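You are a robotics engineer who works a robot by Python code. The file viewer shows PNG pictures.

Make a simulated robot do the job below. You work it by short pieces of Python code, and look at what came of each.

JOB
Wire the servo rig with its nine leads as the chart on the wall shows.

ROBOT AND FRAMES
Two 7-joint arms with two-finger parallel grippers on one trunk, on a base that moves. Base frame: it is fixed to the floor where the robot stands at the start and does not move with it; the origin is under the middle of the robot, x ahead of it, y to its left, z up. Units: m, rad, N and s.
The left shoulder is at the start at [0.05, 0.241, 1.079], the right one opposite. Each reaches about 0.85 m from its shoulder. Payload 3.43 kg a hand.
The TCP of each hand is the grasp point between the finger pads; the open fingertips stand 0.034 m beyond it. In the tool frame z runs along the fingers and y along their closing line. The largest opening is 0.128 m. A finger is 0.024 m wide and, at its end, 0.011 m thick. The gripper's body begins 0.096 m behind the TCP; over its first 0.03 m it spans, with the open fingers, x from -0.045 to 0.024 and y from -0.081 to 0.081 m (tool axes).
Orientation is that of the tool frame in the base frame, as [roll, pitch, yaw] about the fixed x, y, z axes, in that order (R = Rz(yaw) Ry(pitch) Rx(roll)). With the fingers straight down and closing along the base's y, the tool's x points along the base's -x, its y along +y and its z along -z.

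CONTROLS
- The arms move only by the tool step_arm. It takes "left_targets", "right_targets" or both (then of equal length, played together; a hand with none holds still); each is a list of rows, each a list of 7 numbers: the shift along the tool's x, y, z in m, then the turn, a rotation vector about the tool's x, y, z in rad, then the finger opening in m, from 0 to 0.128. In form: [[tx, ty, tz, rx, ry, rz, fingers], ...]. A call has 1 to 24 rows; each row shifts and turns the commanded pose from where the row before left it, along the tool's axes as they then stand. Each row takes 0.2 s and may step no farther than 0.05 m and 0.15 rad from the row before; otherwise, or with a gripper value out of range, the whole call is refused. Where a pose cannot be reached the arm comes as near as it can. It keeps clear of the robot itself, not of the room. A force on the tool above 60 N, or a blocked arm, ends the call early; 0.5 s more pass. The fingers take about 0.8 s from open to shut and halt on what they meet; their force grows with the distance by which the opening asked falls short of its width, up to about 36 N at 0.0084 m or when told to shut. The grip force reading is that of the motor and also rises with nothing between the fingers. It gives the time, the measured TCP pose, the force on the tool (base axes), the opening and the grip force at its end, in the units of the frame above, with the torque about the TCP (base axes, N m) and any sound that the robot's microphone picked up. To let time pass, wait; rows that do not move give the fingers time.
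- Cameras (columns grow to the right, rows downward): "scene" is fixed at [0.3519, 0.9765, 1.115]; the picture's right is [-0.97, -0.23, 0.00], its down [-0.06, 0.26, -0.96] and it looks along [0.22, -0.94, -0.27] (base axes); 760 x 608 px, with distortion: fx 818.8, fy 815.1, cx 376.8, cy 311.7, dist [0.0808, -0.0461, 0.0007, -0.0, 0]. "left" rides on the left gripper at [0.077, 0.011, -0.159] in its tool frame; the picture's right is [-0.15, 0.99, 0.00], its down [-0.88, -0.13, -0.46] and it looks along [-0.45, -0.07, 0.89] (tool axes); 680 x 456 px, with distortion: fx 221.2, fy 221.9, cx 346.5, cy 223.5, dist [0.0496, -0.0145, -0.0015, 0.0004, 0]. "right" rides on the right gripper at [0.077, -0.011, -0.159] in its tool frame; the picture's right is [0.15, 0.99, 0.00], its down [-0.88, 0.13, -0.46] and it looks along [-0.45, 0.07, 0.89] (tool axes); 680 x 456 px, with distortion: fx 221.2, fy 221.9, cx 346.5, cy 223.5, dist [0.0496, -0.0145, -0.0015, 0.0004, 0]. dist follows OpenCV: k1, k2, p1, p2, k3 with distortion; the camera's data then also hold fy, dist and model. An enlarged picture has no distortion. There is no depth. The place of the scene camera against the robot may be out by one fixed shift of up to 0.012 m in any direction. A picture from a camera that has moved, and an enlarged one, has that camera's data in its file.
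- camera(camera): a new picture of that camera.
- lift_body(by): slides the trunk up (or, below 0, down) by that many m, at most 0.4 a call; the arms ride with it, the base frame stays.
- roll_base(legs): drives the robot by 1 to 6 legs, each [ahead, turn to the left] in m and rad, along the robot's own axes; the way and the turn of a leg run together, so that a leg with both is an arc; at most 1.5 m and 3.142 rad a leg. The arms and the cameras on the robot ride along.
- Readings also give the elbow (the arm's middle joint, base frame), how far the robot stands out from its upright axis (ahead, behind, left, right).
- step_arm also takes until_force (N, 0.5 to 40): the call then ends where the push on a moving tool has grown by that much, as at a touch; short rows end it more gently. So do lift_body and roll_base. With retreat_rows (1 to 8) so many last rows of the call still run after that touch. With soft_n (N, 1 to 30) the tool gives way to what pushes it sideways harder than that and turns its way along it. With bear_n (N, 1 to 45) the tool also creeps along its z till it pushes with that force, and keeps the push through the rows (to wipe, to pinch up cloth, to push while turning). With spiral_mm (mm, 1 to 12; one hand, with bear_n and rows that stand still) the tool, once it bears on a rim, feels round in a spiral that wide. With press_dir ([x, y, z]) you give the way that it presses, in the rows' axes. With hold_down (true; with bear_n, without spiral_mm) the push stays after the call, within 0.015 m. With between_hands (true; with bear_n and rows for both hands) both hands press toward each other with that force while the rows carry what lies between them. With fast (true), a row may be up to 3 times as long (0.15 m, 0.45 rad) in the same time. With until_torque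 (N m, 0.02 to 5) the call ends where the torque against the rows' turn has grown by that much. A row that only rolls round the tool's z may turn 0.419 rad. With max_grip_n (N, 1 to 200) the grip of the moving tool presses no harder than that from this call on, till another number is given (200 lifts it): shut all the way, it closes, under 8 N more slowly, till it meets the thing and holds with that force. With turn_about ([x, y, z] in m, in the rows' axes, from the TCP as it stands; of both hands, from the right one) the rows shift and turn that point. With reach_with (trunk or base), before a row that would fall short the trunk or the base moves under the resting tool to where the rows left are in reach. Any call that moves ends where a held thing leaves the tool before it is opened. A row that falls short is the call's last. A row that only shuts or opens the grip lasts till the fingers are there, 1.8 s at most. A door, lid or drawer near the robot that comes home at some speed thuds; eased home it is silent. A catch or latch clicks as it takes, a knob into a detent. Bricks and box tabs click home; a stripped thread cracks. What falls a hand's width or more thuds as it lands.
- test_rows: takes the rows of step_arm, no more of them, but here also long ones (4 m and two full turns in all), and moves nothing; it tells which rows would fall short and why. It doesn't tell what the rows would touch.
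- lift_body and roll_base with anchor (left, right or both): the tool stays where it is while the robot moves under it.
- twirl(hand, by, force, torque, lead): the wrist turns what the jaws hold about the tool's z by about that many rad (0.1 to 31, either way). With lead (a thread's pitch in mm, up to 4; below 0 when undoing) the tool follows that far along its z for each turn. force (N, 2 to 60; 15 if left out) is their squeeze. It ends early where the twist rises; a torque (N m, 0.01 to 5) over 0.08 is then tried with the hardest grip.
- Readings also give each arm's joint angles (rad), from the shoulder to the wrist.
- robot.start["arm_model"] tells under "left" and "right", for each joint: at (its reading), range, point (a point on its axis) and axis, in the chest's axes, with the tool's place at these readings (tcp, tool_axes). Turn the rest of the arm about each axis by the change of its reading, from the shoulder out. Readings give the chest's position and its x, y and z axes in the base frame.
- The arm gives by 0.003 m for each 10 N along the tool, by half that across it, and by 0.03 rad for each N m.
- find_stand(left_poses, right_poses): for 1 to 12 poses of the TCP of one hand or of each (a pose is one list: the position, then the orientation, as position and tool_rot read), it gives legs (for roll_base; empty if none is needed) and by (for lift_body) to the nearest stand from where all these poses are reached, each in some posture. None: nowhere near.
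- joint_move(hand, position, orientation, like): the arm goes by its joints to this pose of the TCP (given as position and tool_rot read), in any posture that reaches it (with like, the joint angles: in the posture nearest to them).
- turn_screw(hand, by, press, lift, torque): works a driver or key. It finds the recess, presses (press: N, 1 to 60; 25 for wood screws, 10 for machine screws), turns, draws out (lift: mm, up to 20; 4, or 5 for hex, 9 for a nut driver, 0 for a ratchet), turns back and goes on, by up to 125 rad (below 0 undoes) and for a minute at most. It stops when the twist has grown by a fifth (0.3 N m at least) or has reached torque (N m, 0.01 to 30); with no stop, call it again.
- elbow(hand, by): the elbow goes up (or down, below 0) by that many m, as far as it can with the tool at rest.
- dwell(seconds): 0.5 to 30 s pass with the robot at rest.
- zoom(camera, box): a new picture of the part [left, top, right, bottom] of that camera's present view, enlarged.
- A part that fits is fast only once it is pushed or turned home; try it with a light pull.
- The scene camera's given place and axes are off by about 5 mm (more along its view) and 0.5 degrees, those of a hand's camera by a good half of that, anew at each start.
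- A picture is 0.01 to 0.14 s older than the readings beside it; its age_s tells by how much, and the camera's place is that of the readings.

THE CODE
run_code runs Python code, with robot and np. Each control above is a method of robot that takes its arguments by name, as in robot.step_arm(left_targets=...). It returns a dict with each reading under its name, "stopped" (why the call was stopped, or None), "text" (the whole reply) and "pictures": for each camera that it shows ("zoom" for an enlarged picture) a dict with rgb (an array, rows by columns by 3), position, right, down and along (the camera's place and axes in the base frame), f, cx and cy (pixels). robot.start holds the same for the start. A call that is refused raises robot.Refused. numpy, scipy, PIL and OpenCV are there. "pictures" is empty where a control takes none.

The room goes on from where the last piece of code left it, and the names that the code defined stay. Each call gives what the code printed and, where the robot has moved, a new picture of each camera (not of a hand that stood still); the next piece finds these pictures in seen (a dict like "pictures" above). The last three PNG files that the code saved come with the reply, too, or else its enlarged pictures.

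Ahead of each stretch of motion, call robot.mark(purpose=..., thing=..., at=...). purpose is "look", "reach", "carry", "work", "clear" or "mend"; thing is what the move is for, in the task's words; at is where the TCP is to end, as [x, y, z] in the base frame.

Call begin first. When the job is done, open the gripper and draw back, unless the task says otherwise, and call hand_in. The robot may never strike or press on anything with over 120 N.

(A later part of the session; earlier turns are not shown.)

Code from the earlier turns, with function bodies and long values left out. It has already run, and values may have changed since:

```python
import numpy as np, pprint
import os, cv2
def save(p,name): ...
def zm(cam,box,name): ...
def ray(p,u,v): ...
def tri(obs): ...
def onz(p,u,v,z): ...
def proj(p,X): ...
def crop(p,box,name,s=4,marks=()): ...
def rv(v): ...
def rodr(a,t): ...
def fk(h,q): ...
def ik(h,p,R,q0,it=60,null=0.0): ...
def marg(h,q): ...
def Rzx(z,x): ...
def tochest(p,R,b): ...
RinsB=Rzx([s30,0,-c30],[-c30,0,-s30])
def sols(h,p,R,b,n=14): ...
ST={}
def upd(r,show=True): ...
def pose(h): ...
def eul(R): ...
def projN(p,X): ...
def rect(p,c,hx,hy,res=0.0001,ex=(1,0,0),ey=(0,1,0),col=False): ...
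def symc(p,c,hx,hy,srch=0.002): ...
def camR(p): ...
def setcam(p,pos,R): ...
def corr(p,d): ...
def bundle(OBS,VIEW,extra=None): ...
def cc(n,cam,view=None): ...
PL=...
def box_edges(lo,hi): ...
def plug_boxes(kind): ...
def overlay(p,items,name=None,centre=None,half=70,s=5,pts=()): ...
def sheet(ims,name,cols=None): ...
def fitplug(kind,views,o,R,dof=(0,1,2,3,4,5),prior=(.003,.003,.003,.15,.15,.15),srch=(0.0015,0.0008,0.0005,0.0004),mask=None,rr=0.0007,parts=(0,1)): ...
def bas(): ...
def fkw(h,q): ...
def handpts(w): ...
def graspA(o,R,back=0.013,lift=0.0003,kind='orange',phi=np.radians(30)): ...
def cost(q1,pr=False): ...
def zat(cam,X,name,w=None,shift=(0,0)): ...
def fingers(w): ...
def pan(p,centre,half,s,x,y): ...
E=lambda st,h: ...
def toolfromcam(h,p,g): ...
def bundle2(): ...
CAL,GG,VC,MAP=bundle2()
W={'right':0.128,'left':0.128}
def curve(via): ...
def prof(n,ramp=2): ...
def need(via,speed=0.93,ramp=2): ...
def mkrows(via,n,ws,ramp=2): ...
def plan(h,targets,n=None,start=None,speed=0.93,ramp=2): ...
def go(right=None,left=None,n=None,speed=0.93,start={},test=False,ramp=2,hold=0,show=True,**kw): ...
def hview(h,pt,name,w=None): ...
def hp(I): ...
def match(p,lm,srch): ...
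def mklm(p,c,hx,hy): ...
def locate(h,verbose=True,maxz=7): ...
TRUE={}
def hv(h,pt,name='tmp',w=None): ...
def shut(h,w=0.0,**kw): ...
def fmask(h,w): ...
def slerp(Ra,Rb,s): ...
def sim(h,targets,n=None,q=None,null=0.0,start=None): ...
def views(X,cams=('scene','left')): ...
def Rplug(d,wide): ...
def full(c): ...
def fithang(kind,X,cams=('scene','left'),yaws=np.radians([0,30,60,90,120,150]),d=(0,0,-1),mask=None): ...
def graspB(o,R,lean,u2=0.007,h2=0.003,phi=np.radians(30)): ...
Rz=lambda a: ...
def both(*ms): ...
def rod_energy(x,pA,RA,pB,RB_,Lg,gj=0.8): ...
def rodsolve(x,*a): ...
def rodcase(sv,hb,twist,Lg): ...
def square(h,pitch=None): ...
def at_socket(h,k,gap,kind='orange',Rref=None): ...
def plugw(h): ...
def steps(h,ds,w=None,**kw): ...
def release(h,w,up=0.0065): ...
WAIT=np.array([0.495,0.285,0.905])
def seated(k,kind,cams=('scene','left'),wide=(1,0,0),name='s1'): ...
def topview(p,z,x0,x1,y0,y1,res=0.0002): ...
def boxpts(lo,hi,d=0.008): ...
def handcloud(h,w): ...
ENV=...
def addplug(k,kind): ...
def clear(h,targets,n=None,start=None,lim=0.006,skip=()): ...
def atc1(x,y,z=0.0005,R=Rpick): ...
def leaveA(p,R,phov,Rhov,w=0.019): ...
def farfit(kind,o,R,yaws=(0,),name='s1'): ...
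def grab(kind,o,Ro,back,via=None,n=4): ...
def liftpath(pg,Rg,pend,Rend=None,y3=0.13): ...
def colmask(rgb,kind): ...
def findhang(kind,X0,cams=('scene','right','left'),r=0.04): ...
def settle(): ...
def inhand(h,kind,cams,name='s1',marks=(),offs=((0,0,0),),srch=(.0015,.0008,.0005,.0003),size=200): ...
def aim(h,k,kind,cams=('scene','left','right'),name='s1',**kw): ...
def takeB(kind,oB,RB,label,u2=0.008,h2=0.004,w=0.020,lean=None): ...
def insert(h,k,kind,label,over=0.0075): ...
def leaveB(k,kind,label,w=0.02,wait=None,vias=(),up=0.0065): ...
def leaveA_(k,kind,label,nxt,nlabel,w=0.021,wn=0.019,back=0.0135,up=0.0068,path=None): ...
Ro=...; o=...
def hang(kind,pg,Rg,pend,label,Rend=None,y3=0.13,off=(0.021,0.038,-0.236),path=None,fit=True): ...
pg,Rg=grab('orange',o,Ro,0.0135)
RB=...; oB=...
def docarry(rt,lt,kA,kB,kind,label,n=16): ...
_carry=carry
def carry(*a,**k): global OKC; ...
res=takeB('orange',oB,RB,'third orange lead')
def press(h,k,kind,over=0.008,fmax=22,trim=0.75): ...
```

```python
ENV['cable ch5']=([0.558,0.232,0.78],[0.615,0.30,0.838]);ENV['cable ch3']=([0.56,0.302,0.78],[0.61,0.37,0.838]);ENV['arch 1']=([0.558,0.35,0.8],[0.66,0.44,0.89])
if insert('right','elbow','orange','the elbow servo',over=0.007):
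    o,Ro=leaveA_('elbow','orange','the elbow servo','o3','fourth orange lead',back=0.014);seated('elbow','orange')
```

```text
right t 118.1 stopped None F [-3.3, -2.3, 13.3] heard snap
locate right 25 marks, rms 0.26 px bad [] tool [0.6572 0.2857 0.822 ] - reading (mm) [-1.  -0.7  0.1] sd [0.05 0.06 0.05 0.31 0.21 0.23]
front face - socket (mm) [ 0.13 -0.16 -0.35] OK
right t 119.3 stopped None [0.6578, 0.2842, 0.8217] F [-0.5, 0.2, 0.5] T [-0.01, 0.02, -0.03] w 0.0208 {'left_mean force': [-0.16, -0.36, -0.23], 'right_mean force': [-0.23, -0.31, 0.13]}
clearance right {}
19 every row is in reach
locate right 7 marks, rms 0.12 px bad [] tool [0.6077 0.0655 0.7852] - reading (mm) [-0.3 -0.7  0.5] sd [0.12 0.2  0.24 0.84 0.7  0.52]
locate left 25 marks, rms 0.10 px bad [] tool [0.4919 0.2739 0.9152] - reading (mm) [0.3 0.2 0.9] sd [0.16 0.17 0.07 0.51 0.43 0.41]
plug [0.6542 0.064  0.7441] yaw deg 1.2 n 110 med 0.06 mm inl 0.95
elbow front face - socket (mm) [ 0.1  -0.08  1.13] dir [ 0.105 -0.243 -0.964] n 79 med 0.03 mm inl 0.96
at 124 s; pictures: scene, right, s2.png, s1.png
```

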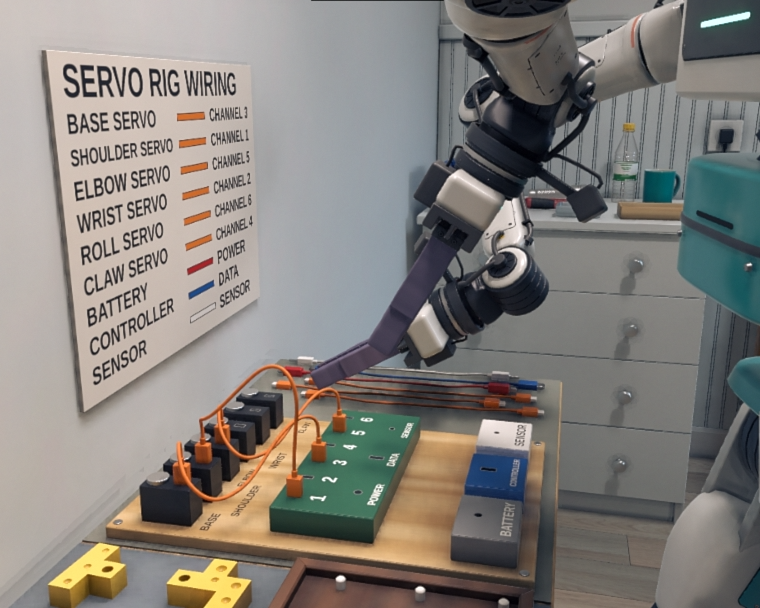

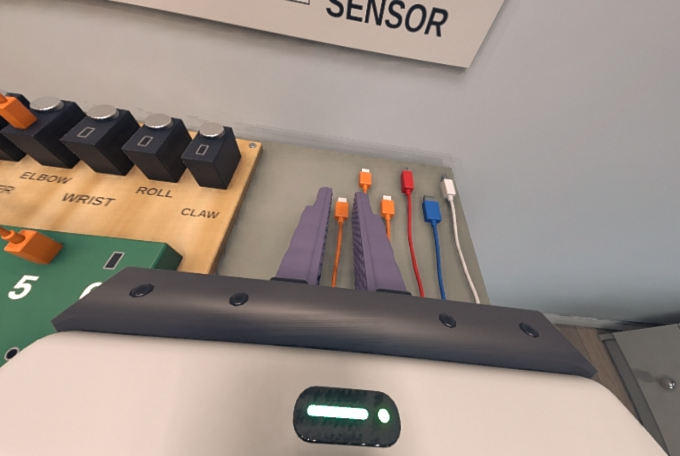

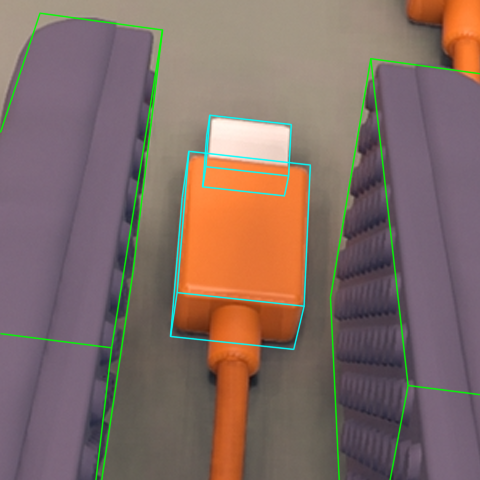

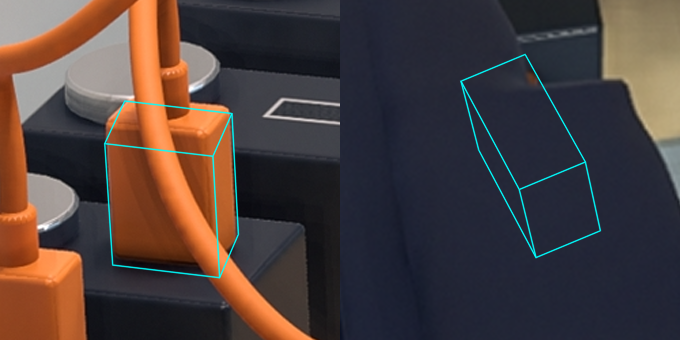

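```python
def seated(k,kind,cams=('scene','left'),wide=(1,0,0),name='s1'):
    vs=views(MAP[k]+[0,0,0.01],cams);ms=[fmask(h,ST[h+'_grip_width']) for h in('left','right')];R=Rplug([0,0,-1],wide)
    o,_,info=fitplug(kind,vs,MAP[k],R,dof=(0,),mask=both(*ms),parts=(0,))
    print(k,'front face over the surface %.2f mm'%((o-MAP[k])[2]*1000),info)
    hf=lambda v:int(0.022*v['f']/((o-v['position'])@v['along']))
    ims=[overlay(v,[([plug_boxes(kind)[0]],MAP[k],R)],centre=MAP[k]+[0,0,0.01],half=hf(v),s=150/hf(v)) for v in vs]
    if name: sheet(ims,name)
    return ims
seated('elbow','orange',('scene',),name='s3')
pg,Rg=grab('orange',o,Ro,0.0142)
if 0.0105<ST['right_grip_width']<0.0125:
    oB,RB=hang('orange',pg,Rg,[0.536,0.222,1.104],'fourth orange lead')
```

```text
elbow front face over the surface 0.29 mm n 71 med 0.04 mm inl 0.96
t 125.7 stopped None
  right [0.6169, 0.0637, 0.7713] [-3.138, -1.045, 0.017] F [-1.0, -0.3, 0.2] w 0.0116 35.8 q [ 1.15  0.76 -2.16  1.96 -0.22 -1.4  -0.96]
  left [0.4915, 0.2736, 0.9144] [-3.139, 0.525, -3.136] F [-0.2, 0.0, -0.8] w 0.024 0.1 q [ 1.64  0.24 -1.84  2.11 -2.18  1.4  -1.36]
locate right 7 marks, rms 0.12 px bad [] tool [0.6162 0.0628 0.7697] - reading (mm) [-0.7 -0.9 -1.6] sd [0.1  0.18 0.22 0.79 0.64 0.49]
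grasp error mm [-0.4 -0.4  1.5]
plug [0.6543 0.0637 0.7441] yaw deg 2.8 n 45 med 0.10 mm inl 0.84
[-0.0026 -0.0001  0.0454] [ 0.5034 -0.      0.8641]
clearance right {}
23 every row is in reach
t 130.6 stopped None
  right [0.5374, 0.2223, 1.1027] [-3.138, 0.162, -2.389] F [-0.1, -0.5, -0.1] w 0.0116 35.8 q [ 1.9   0.5  -1.46  1.78  1.8  -1.65  0.78]
  left [0.4916, 0.2737, 0.9144] [-3.139, 0.525, -3.136] F [0.0, -0.6, 0.7] w 0.024 0.0 q [ 1.64  0.24 -1.84  2.11 -2.17  1.4  -1.36]
locate left 25 marks, rms 0.11 px bad [] tool [0.4919 0.2739 0.9153] - reading (mm) [0.3 0.2 0.9] sd [0.16 0.17 0.07 0.51 0.43 0.41]
locate right 21 marks, rms 0.10 px bad [] tool [0.5367 0.2211 1.1038] - reading (mm) [-0.8 -0.7  1. ] sd [0.39 0.38 0.19 0.78 0.72 0.52]
hanging body near [0.574 0.265 0.867] score 2.12
plug [0.5743 0.2651 0.8577] dir [ 0.02  -0.004 -1.   ] wide [-0.978  0.209 -0.021] yaw deg 167.9 n 305 med 0.10 mm inl 0.96
at 135 s; pictures: scene, right, s3.png, s1.png
```

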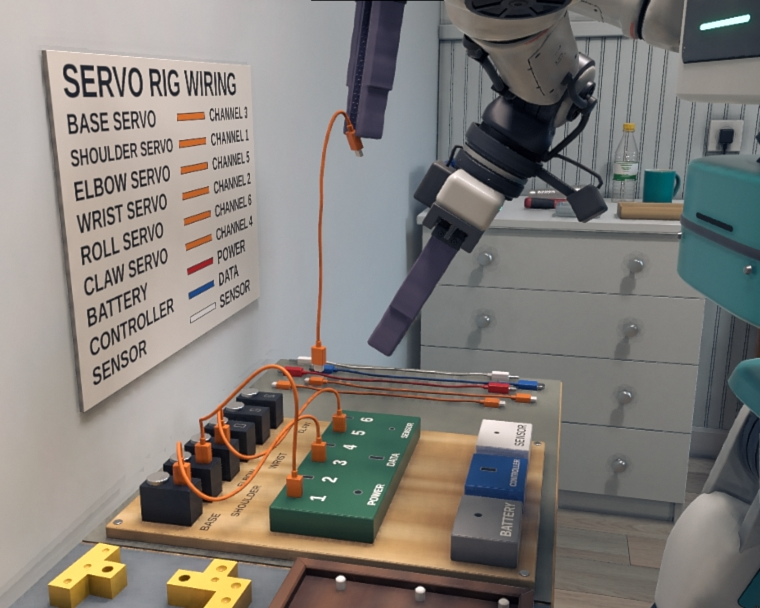

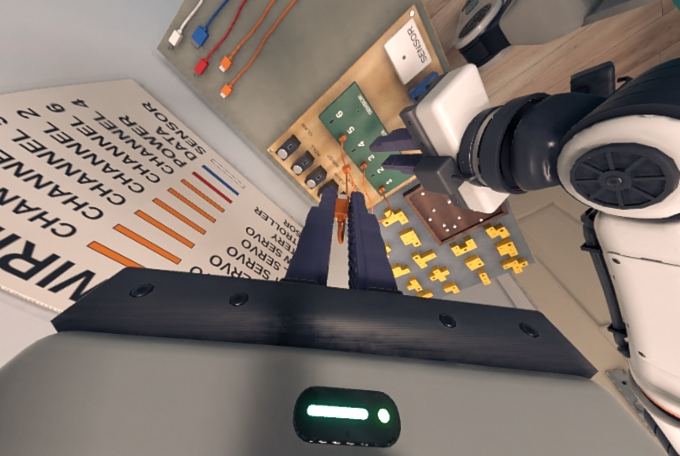

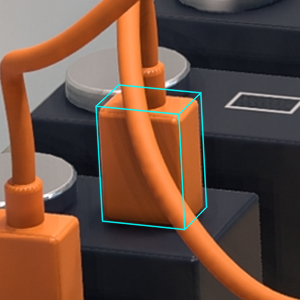

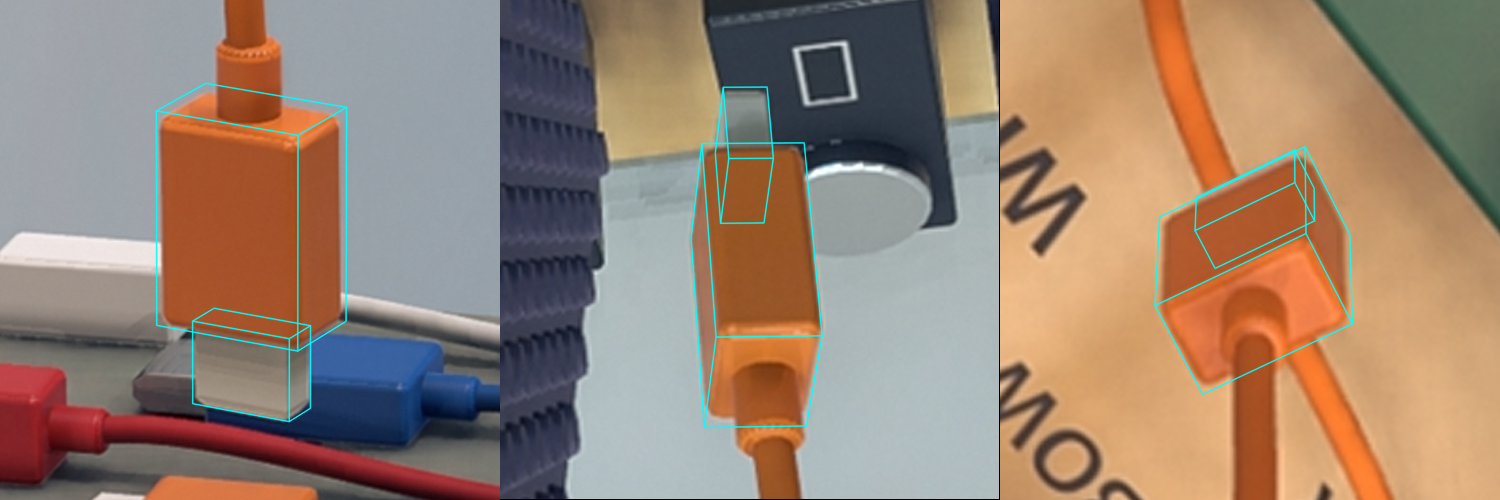

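```python
res=takeB('orange',oB,RB,'fourth orange lead');os.replace('s1.png','s3.png')
if res and 0.006<ST['left_grip_width']<0.0075:
    square('left',30)
    rt,lt=carry('wrist','ch2','orange',viaB=lambda p,R:[(np.array([p[0]-0.008,0.322,0.89]),R),(p+[-0.008,0,0.03],R)])
    if OKC: docarry(rt,lt,'wrist','ch2','orange','lead from the wrist servo to channel 2')
```

```text
clearance left {}
7 every row is in reach
t 137.5 stopped None
  right [0.5375, 0.2218, 1.1028] [-3.139, 0.163, -2.39] F [0.0, -0.1, 0.0] w 0.0116 36.3 q [ 1.9   0.5  -1.46  1.78  1.8  -1.65  0.77]
  left [0.5605, 0.2689, 0.8975] [3.133, 0.544, 2.925] F [0.0, 0.5, 0.6] w 0.0069 35.6 q [ 1.62  0.27 -1.88  1.9  -2.18  1.14 -1.73]
locate left 21 marks, rms 0.12 px bad [] tool [0.5602 0.2685 0.8985] - reading (mm) [-0.3 -0.4  1. ] sd [0.17 0.15 0.07 0.55 0.51 0.45]
locate right 19 marks, rms 0.11 px bad [] tool [0.5367 0.2211 1.1037] - reading (mm) [-0.8 -0.7  0.9] sd [0.37 0.38 0.2  0.81 0.68 0.45]
left plug [0.5745 0.2652 0.8574] dir [-0.021  0.012 -1.   ] wide [-0.977  0.211  0.023] n 82 med 0.07 mm inl 0.98 | in hand [ 0.0088 -0.0005  0.0427] pitch 32.6
clearance right {}
clearance left {'arch 1': (np.float64(-9.0), 1.0), 'cable ch3': (np.float64(-16.4), 1.0)}
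16 every row is in reach
t 141.1 stopped None
  right [0.6575, 0.2431, 0.8366] [3.136, 0.528, -1.583] F [0.6, -0.5, -0.6] w 0.0116 36.4 q [ 1.25  0.55 -1.49  1.33  1.66 -0.99 -0.7 ]
  left [0.5482, 0.3405, 0.8287] [3.139, 0.52, -3.139] F [0.8, 0.7, 1.2] w 0.0069 36.0 q [ 1.5   0.39 -1.98  1.92 -2.36  1.14 -1.54]
locate left 18 marks, rms 0.14 px bad [] tool [0.5476 0.3408 0.8291] - reading (mm) [-0.6  0.3  0.4] sd [0.11 0.12 0.08 0.52 0.45 0.34]
locate right 23 marks, rms 0.19 px bad [] tool [0.6571 0.243  0.8378] - reading (mm) [-0.4 -0.1  1.2] sd [0.08 0.1  0.08 0.43 0.32 0.3 ]
left plug [0.5612 0.3404 0.7878] dir [-0.016  0.    -1.   ] wide [-1.    -0.     0.016] n 129 med 0.10 mm inl 0.98 | in hand [ 0.0088 -0.0004  0.0426] pitch 30.8
   tip - socket (mm) [-1.58 -0.57  4.04]
right plug [0.6572 0.2682 0.8   ] dir [-0.004  0.026 -1.   ] wide [ 1.    -0.008 -0.004] n 190 med 0.10 mm inl 0.95 | in hand [-0.0027 -0.0001  0.0453] pitch 28.9
   tip - socket (mm) [-0.02  0.9   6.23]
at 141 s; pictures: scene, right, left, s3.png, s1.png, s2.png
```

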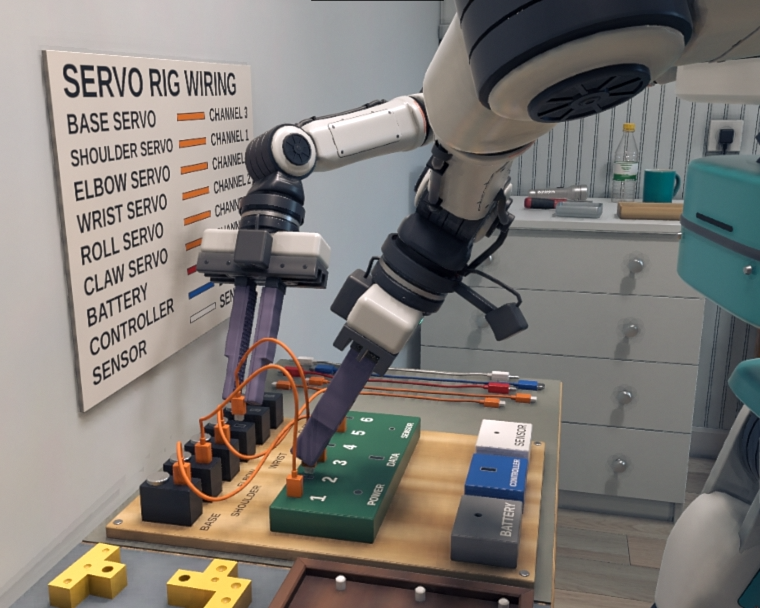

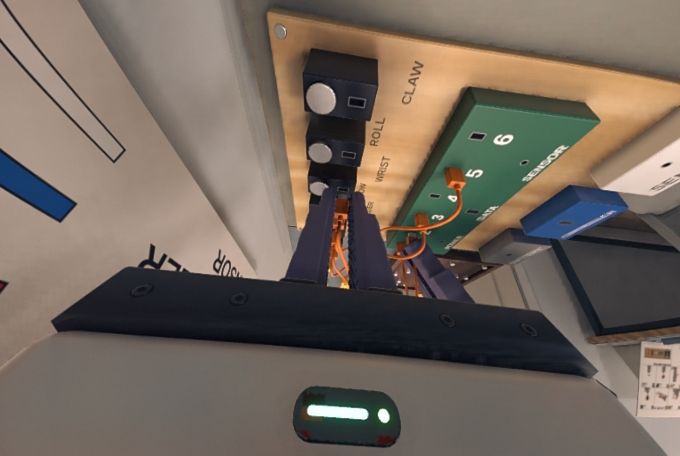

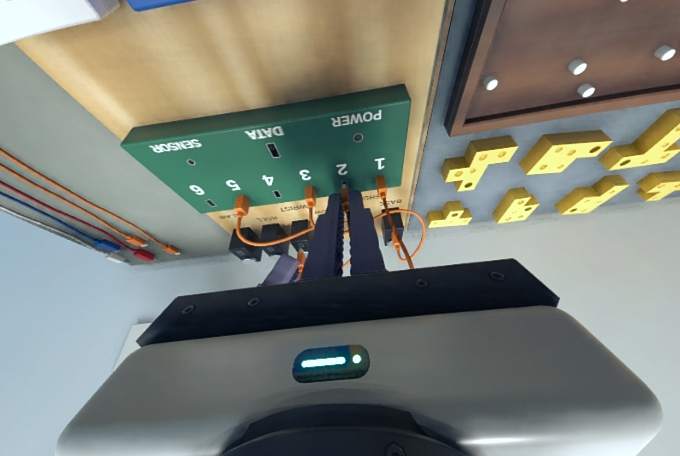

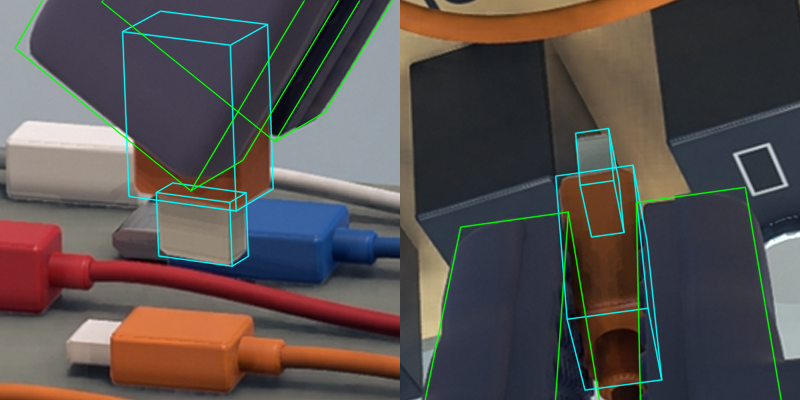

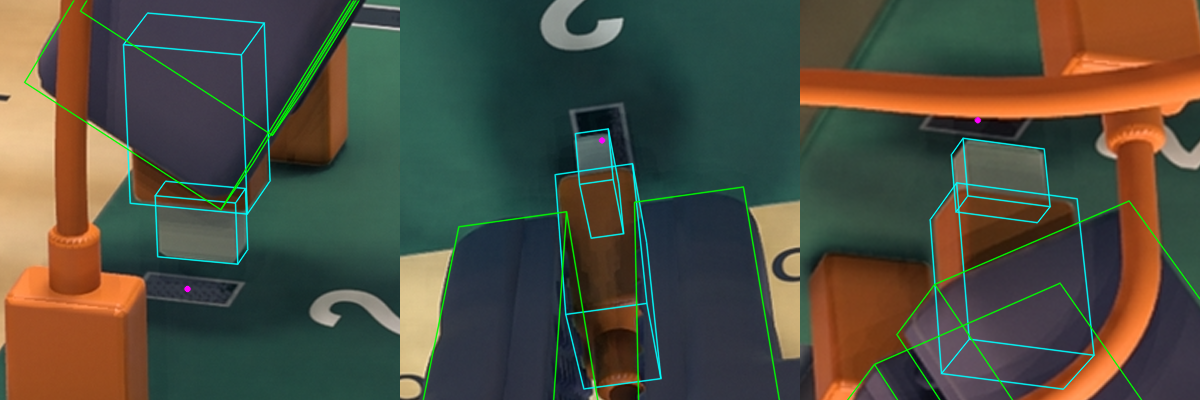

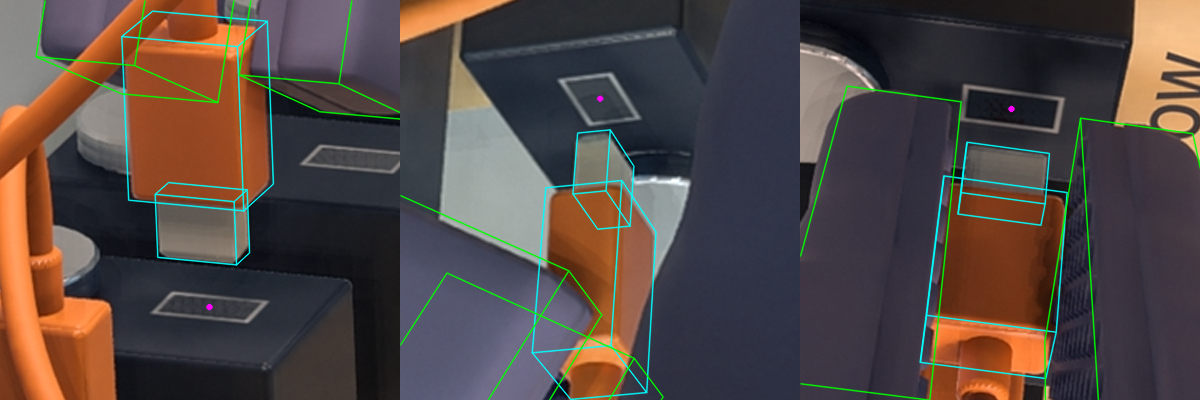

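```python
if insert('left','ch2','orange','channel 2'):
    p=TRUE['left'][0]
    leaveB('ch2','orange','channel 2',w=0.016,wait=WAIT+[0,-0.02,0.012],vias=[(p+[-0.045,-0.006,0.062],RinsB,0.022)])
    sheet(sum([seated(k,'orange',('scene','left'),name=None) for k in('ch2','ch3')],[]),'s1');aim('right','wrist','orange',name='s2')
```

```text
left t 142.9 stopped None F [-4.8, 1.7, 15.5] heard snap
locate left 20 marks, rms 0.13 px bad [] tool [0.549  0.3413 0.8177] - reading (mm) [-0.8  0.7  0.1] sd [0.09 0.1  0.07 0.43 0.4  0.32]
front face - socket (mm) [ 0.31  0.01 -0.2 ] OK
left t 144.2 stopped None [0.5479, 0.3421, 0.8155] F [0.1, 0.5, -1.1] T [0.01, 0.01, 0.01] w 0.016 {'left_mean force': [-0.25, -0.3, -0.01], 'right_mean force': [-0.37, 0.16, -0.22]}
locate left 23 marks, rms 0.13 px bad [] tool [0.4965 0.2659 0.9186] - reading (mm) [-0.1 -0.6  0.3] sd [0.19 0.18 0.08 0.53 0.49 0.43]
locate right 24 marks, rms 0.19 px bad [] tool [0.6565 0.243  0.8386] - reading (mm) [-0.1 -0.2  1.2] sd [0.07 0.09 0.08 0.41 0.31 0.29]
ch2 front face over the surface 0.36 mm n 163 med 0.11 mm inl 0.82
ch3 front face over the surface 0.37 mm n 153 med 0.05 mm inl 0.99
right plug [0.6566 0.2682 0.8008] dir [-0.003  0.    -1.   ] wide [ 1.    -0.008 -0.003] n 191 med 0.10 mm inl 0.94 | in hand [-0.0027 -0.0001  0.0453] pitch 30.3
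   tip - socket (mm) [-0.63  0.7   7.06]
at 146 s; pictures: scene, left, s1.png, s2.png
```

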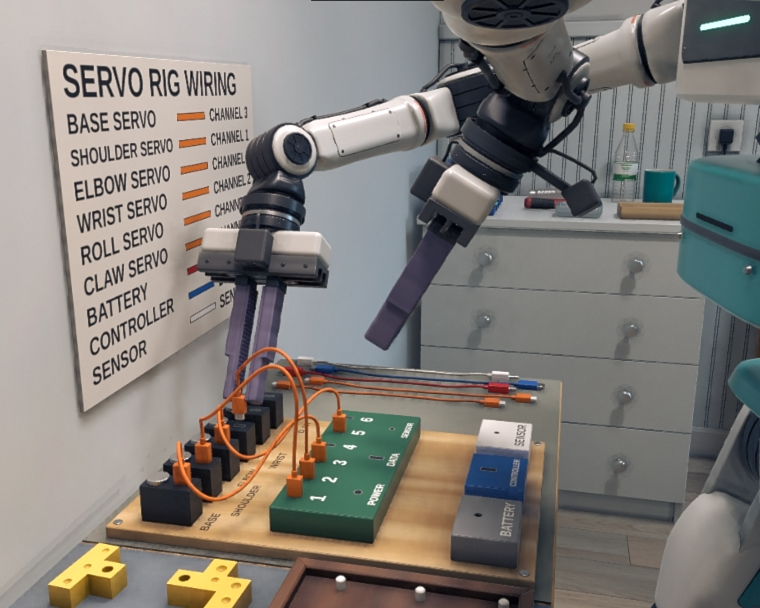

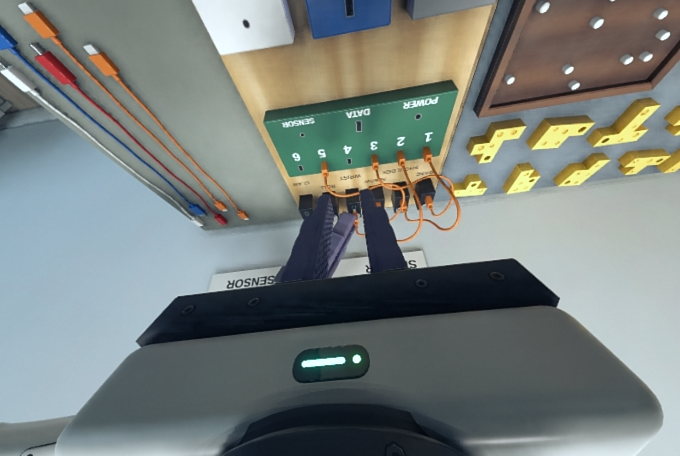

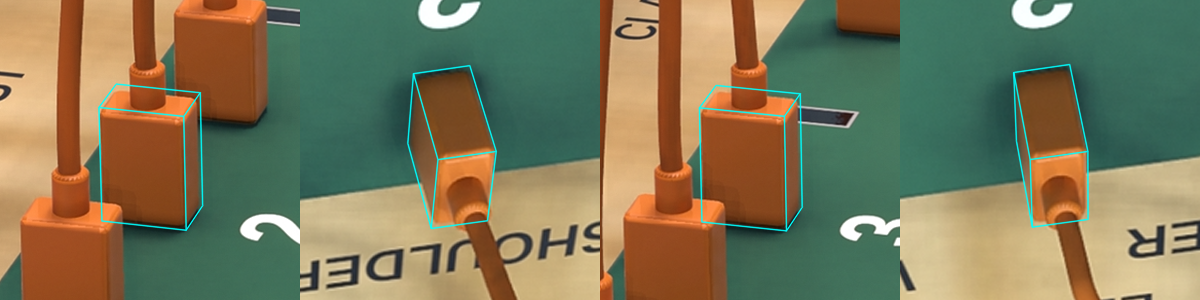

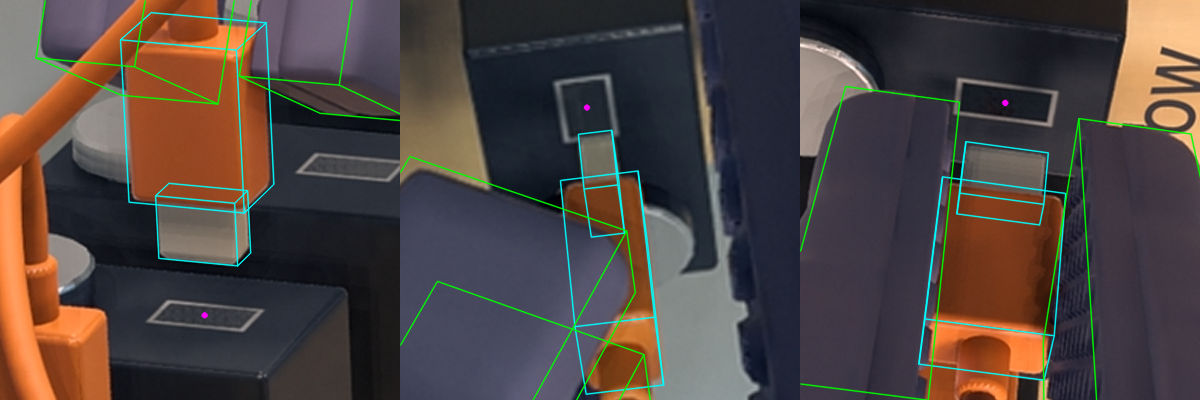

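```python
if insert('right','wrist','orange','the wrist servo',over=0.007):
    o,Ro=leaveA_('wrist','orange','the wrist servo','o2','fifth orange lead',back=0.0135);seated('wrist','orange')
```

```text
right t 148.1 stopped None F [-1.8, -3.6, 9.5] heard snap
locate right 21 marks, rms 0.20 px bad [] tool [0.6573 0.2419 0.824 ] - reading (mm) [-0.7  0.1 -0. ] sd [0.07 0.09 0.08 0.43 0.32 0.31]
front face - socket (mm) [ 0.17 -0.09 -0.32] OK
right t 149.4 stopped None [0.6579, 0.2422, 0.8243] F [0.4, 1.0, -0.2] T [-0.03, 0.0, -0.02] w 0.0208 {'left_mean force': [-0.04, -0.09, -0.17], 'right_mean force': [0.0, 0.0, -0.12]}
clearance right {}
19 every row is in reach
locate right 3 marks, rms 0.09 px bad [] tool [0.6545 0.0407 0.7855] - reading (mm) [-0.9  0.3  0.5] sd [0.23 0.22 0.29 0.92 0.89 0.83]
locate left 22 marks, rms 0.12 px bad [] tool [0.4961 0.2659 0.9182] - reading (mm) [-1.4 -0.4  0.8] sd [0.19 0.18 0.08 0.54 0.5  0.43]
plug [0.7009 0.0406 0.744 ] yaw deg 0.8 n 108 med 0.08 mm inl 0.93
wrist front face over the surface 0.29 mm n 171 med 0.07 mm inl 0.94
at 154 s; pictures: scene, right, left, s2.png, s1.png
```

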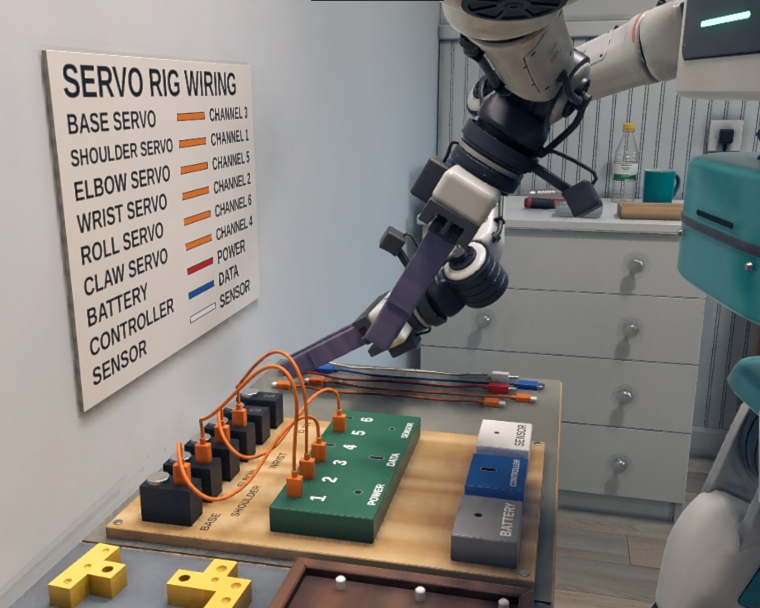

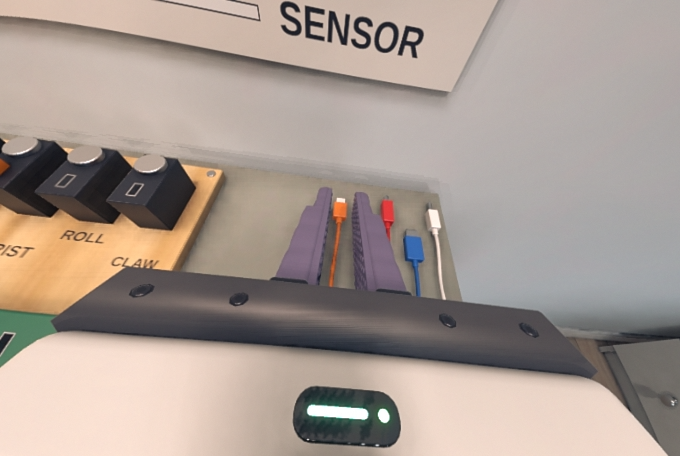

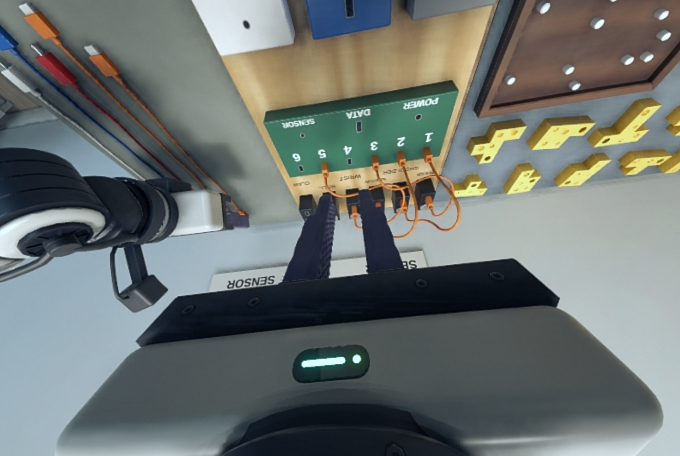

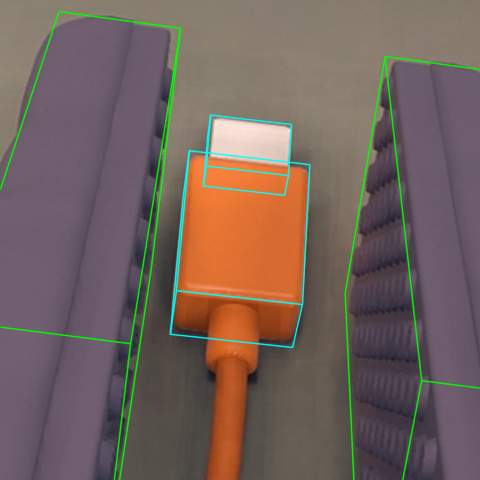

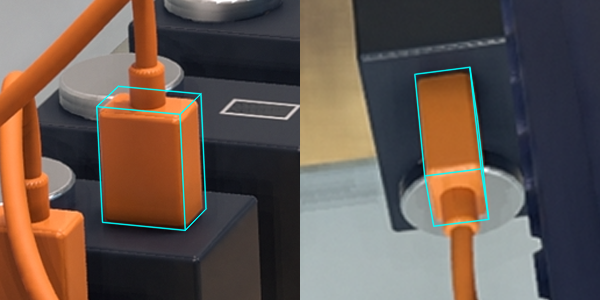

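```python
pg,Rg=grab('orange',o,Ro,0.0135)
if 0.0105<ST['right_grip_width']<0.0125:
    oB,RB=hang('orange',pg,Rg,[0.534,0.19,1.10],'fifth orange lead',y3=0.095)
```

```text
t 155.8 stopped None
  right [0.663, 0.0409, 0.7679] [-3.139, -1.046, 0.005] F [-0.2, 0.2, -0.6] w 0.0118 36.5 q [ 1.18  0.8  -2.15  1.84 -0.2  -1.24 -0.96]
  left [0.4975, 0.2664, 0.9173] [-3.136, 0.524, -3.138] F [0.5, -0.1, 0.5] w 0.0238 0.0 q [ 1.63  0.22 -1.83  2.09 -2.17  1.4  -1.37]
locate right 3 marks, rms 0.10 px bad [] tool [0.6632 0.0401 0.768 ] - reading (mm) [ 0.2 -0.8  0.1] sd [0.2  0.21 0.27 0.88 0.85 0.81]
grasp error mm [-0.8 -0.  -0.2]
plug [0.701  0.0406 0.744 ] yaw deg 2.0 n 45 med 0.09 mm inl 0.84
[-0.0014 -0.      0.0443] [ 0.5007 -0.      0.8656]
clearance right {}
23 every row is in reach
t 160.8 stopped None
  right [0.5361, 0.1919, 1.1009] [-3.141, 0.164, -2.389] F [-0.5, -0.3, -0.6] w 0.0118 35.8 q [ 2.02  0.61 -1.6   1.86  1.88 -1.56  0.73]
  left [0.4975, 0.2664, 0.9174] [-3.136, 0.524, -3.138] F [0.1, -0.1, -0.7] w 0.0238 0.0 q [ 1.63  0.22 -1.82  2.09 -2.17  1.4  -1.37]
locate left 22 marks, rms 0.13 px bad [] tool [0.4962 0.266  0.9182] - reading (mm) [-1.3 -0.4  0.9] sd [0.19 0.18 0.08 0.54 0.5  0.43]
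locate right 18 marks, rms 0.09 px bad [] tool [0.5353 0.1904 1.1016] - reading (mm) [-0.9 -1.2  0.8] sd [0.4  0.39 0.21 0.8  0.75 0.54]
hanging body near [0.5585 0.2315 0.8645] score 1.74
plug [0.5581 0.2316 0.8557] dir [-0.029 -0.03  -0.999] wide [ 0.997  0.07  -0.031] yaw deg 4.0 n 200 med 0.06 mm inl 0.96
at 164 s; pictures: scene, right, s1.png
```

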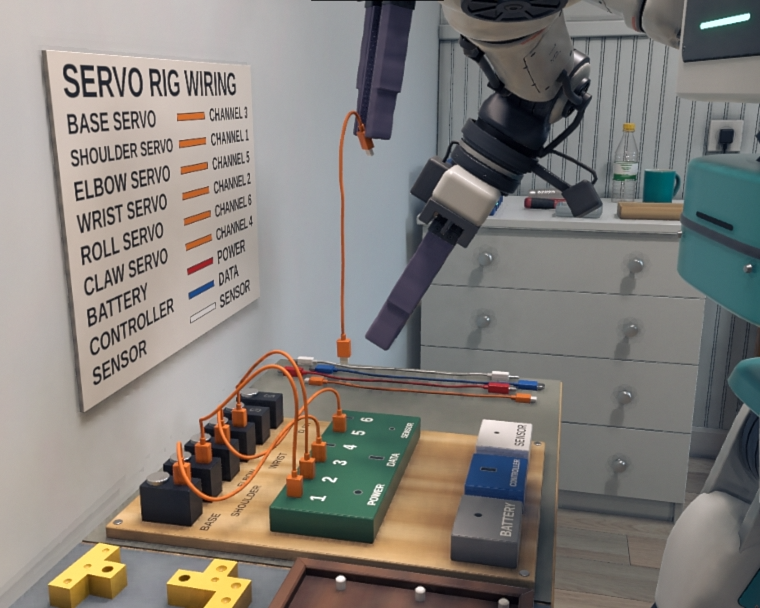

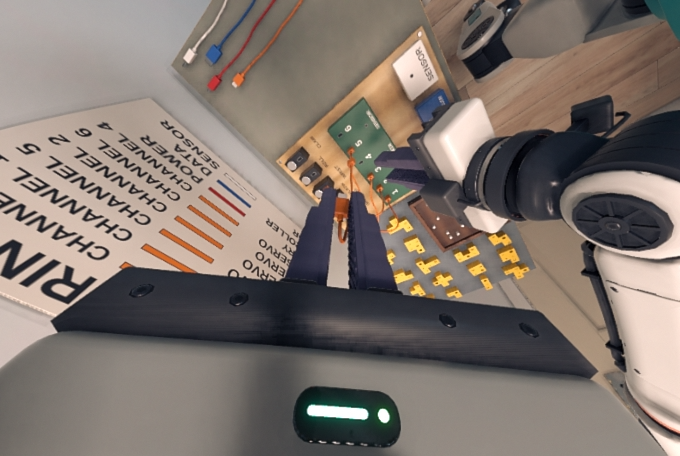

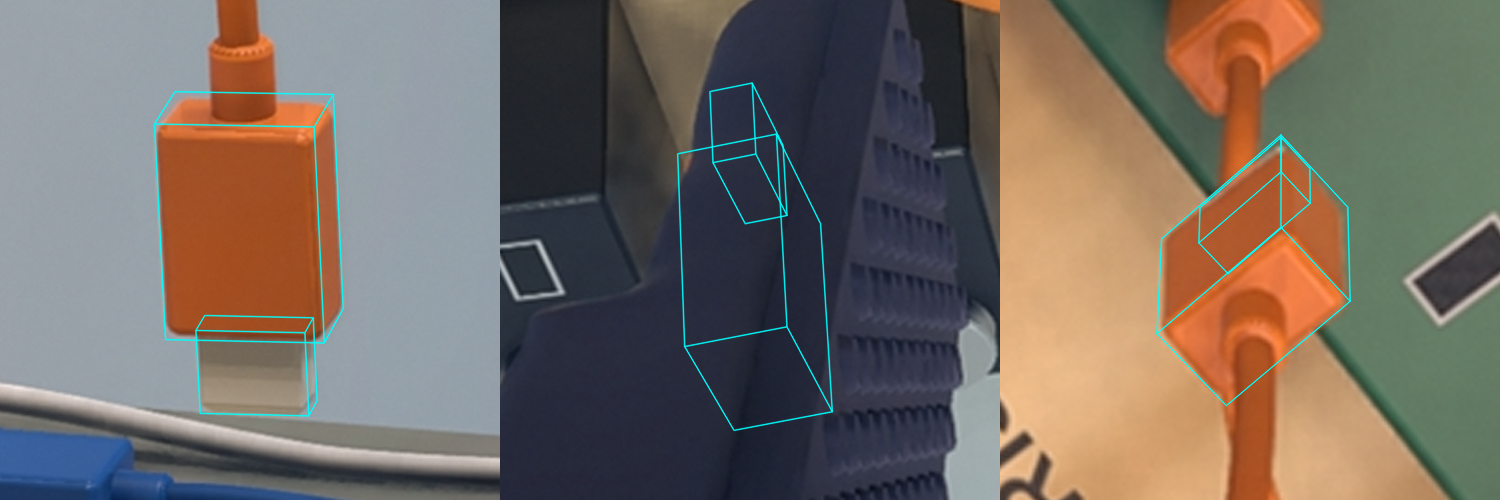

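```python
res=takeB('orange',oB,RB,'fifth orange lead');os.replace('s1.png','s3.png')
if res and 0.006<ST['left_grip_width']<0.0075:
    square('left',30)
    rt,lt=carry('roll','ch6','orange',viaB=lambda p,R:[(np.array([p[0]-0.002,0.205,0.872]),R)])
    if OKC: docarry(rt,lt,'roll','ch6','orange','lead from the roll servo to channel 6')
```

```text
clearance left {}
7 every row is in reach
t 166.9 stopped None
  right [0.5363, 0.1916, 1.1008] [3.139, 0.164, -2.385] F [1.1, -0.6, 0.5] w 0.0118 35.9 q [ 2.01  0.61 -1.6   1.86  1.88 -1.56  0.72]
  left [0.5455, 0.2316, 0.8954] [-3.113, 0.485, -3.054] F [0.0, -0.2, -0.2] w 0.0069 35.5 q [ 1.57  0.08 -1.81  1.79 -2.12  1.34 -1.44]
locate left 21 marks, rms 0.13 px bad [] tool [0.5449 0.2315 0.8957] - reading (mm) [-0.6 -0.1  0.3] sd [0.16 0.16 0.09 0.55 0.48 0.4 ]
locate right 12 marks, rms 0.12 px bad [] tool [0.5353 0.1904 1.1015] - reading (mm) [-1.  -1.2  0.7] sd [0.42 0.39 0.22 0.82 0.76 0.52]
left plug [0.5576 0.2312 0.8558] dir [-0.042 -0.029 -0.999] wide [ 0.996  0.072 -0.044] n 63 med 0.05 mm inl 0.94 | in hand [ 0.0075 -0.0002  0.0412] pitch 30.5
clearance right {}
clearance left {}
16 every row is in reach
t 170.6 stopped None
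  right [0.6574, 0.1989, 0.8377] [-3.14, 0.524, -1.582] F [-0.4, 0.3, 0.3] w 0.0118 36.1 q [ 1.32  0.67 -1.63  1.4   1.77 -0.92 -0.76]
  left [0.5496, 0.2005, 0.8278] [3.141, 0.519, 3.14] F [0.7, 0.2, -0.6] w 0.0069 36.1 q [ 1.46 -0.04 -1.93  1.65 -2.27  1.25 -1.43]
locate left 17 marks, rms 0.19 px bad [] tool [0.5496 0.2004 0.8288] - reading (mm) [-0.  -0.1  1. ] sd [0.1  0.11 0.09 0.47 0.43 0.34]
locate right 14 marks, rms 0.15 px bad [] tool [0.6563 0.1994 0.8377] - reading (mm) [-1.1  0.5  0. ] sd [0.1  0.14 0.13 0.56 0.46 0.28]
left plug [0.5635 0.2001 0.7893] dir [ 0.002 -0.001 -1.   ] wide [ 1.    -0.001  0.002] n 93 med 0.07 mm inl 0.98 | in hand [ 0.0076 -0.0003  0.0412] pitch 29.8
   tip - socket (mm) [ 0.87 -0.88  5.56]
right plug [0.6566 0.2231 0.8004] dir [ 0.003  0.053 -0.999] wide [ 1.    -0.012  0.002] n 110 med 0.08 mm inl 0.95 | in hand [-0.0018  0.0001  0.0442] pitch 27.0
   tip - socket (mm) [-0.63 -2.07  6.58]
at 171 s; pictures: scene, right, left, s3.png, s1.png, s2.png
```

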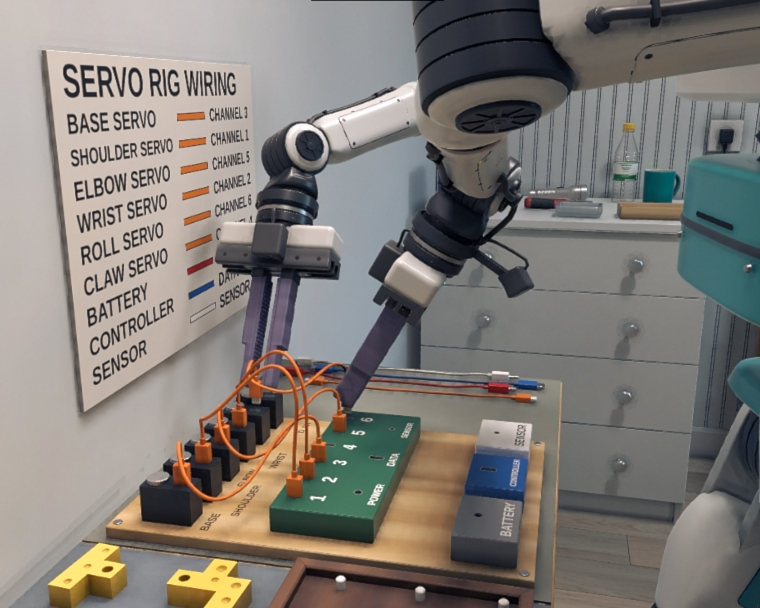

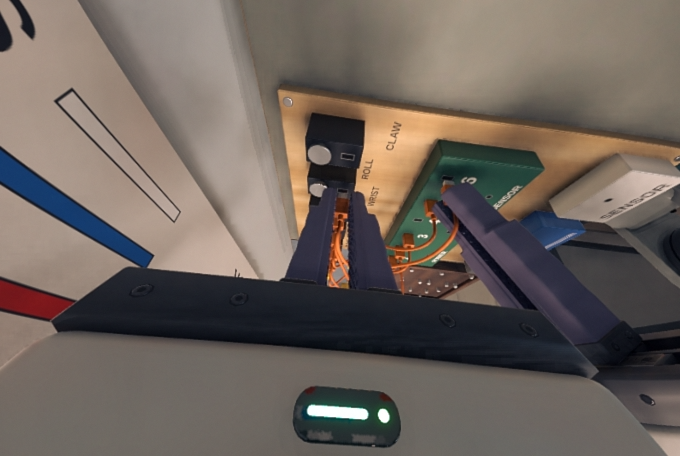

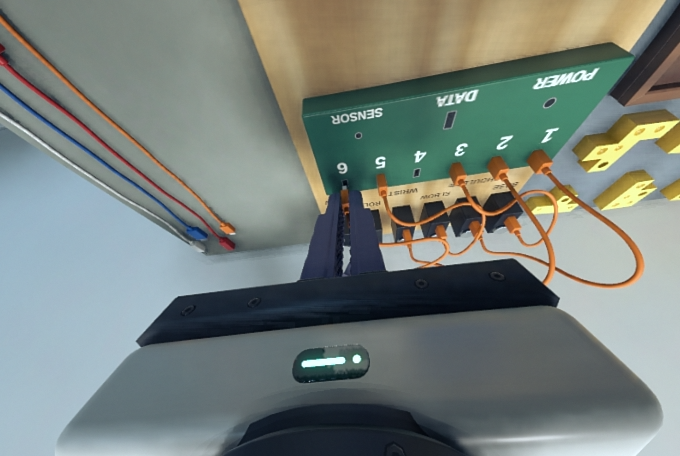

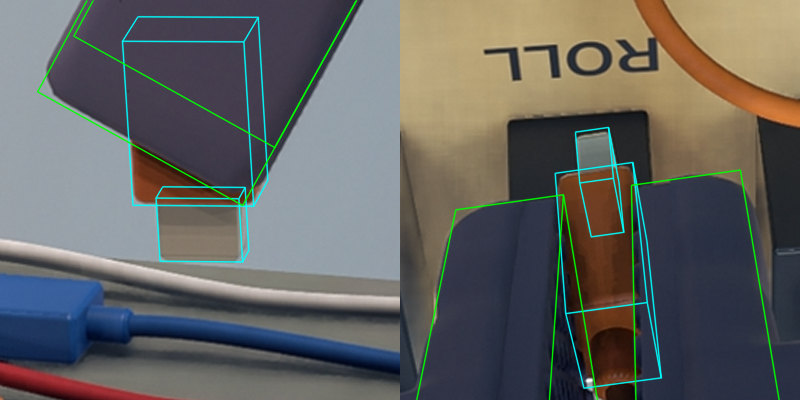

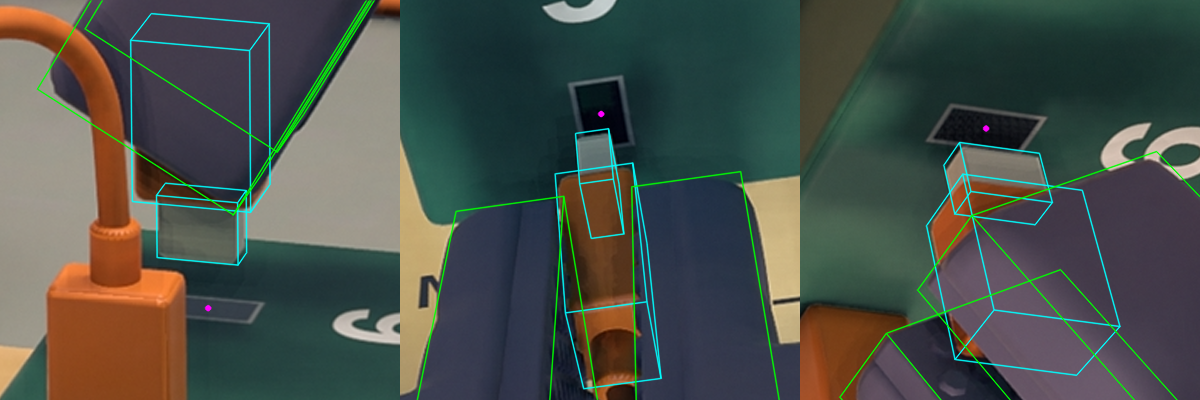

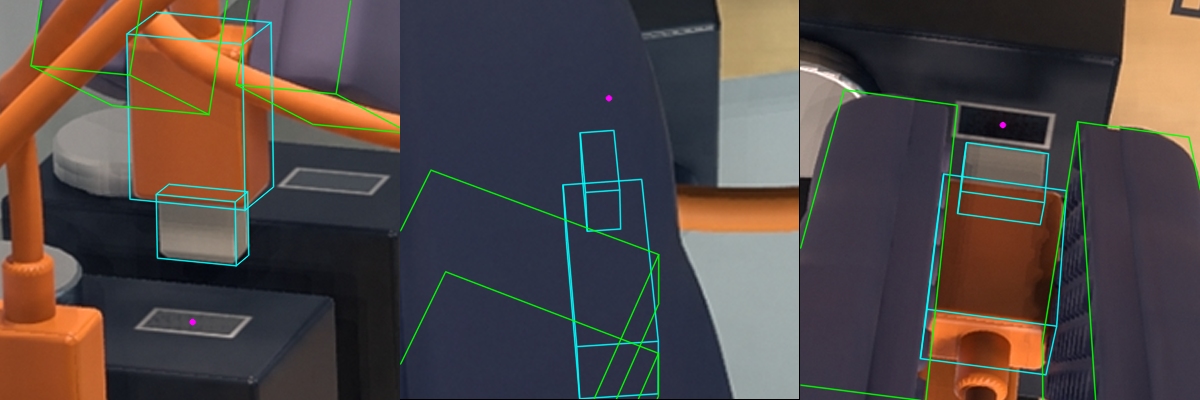

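```python
if insert('left','ch6','orange','channel 6'):
    leaveB('ch6','orange','channel 6',w=0.018,wait=WAIT+[0,-0.005,0.016],vias=[(TRUE['left'][0]+[-0.045,0.008,0.062],RinsB,0.022)])
    seated('ch6','orange',('scene','left','right'));square('right',29.8);aim('right','roll','orange',name='s2')
```

```text
left t 172.9 stopped None F [-4.7, 3.2, 17.1] heard snap
locate left 17 marks, rms 0.19 px bad [] tool [0.5484 0.2011 0.8158] - reading (mm) [-0.3  0.5  0.4] sd [0.09 0.1  0.08 0.48 0.41 0.33]
front face - socket (mm) [ 0.19 -0.05 -0.31] OK
left t 174.0 stopped None [0.5482, 0.2005, 0.8141] F [-0.4, 0.0, 0.7] T [0.0, 0.01, 0.0] w 0.0176 {'left_mean force': [0.19, -0.09, -0.01], 'right_mean force': [0.28, -0.29, -0.2]}
locate left 21 marks, rms 0.10 px bad [] tool [0.4947 0.2815 0.9228] - reading (mm) [-0.9  0.4  0.4] sd [0.2  0.18 0.08 0.54 0.51 0.44]
locate right 21 marks, rms 0.16 px bad [] tool [0.6563 0.1995 0.8379] - reading (mm) [-0.6 -0.4  1.4] sd [0.09 0.11 0.11 0.41 0.39 0.26]
ch6 front face over the surface 0.24 mm n 224 med 0.10 mm inl 0.86
right plug [0.6566 0.2231 0.8006] dir [ 0.003  0.045 -0.999] wide [ 1.    -0.012  0.002] n 117 med 0.08 mm inl 0.94 | in hand [-0.0018  0.      0.0442] pitch 27.4
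   tip - socket (mm) [-0.6  -2.04  6.77]
at 176 s; pictures: scene, left, s1.png, s2.png
```

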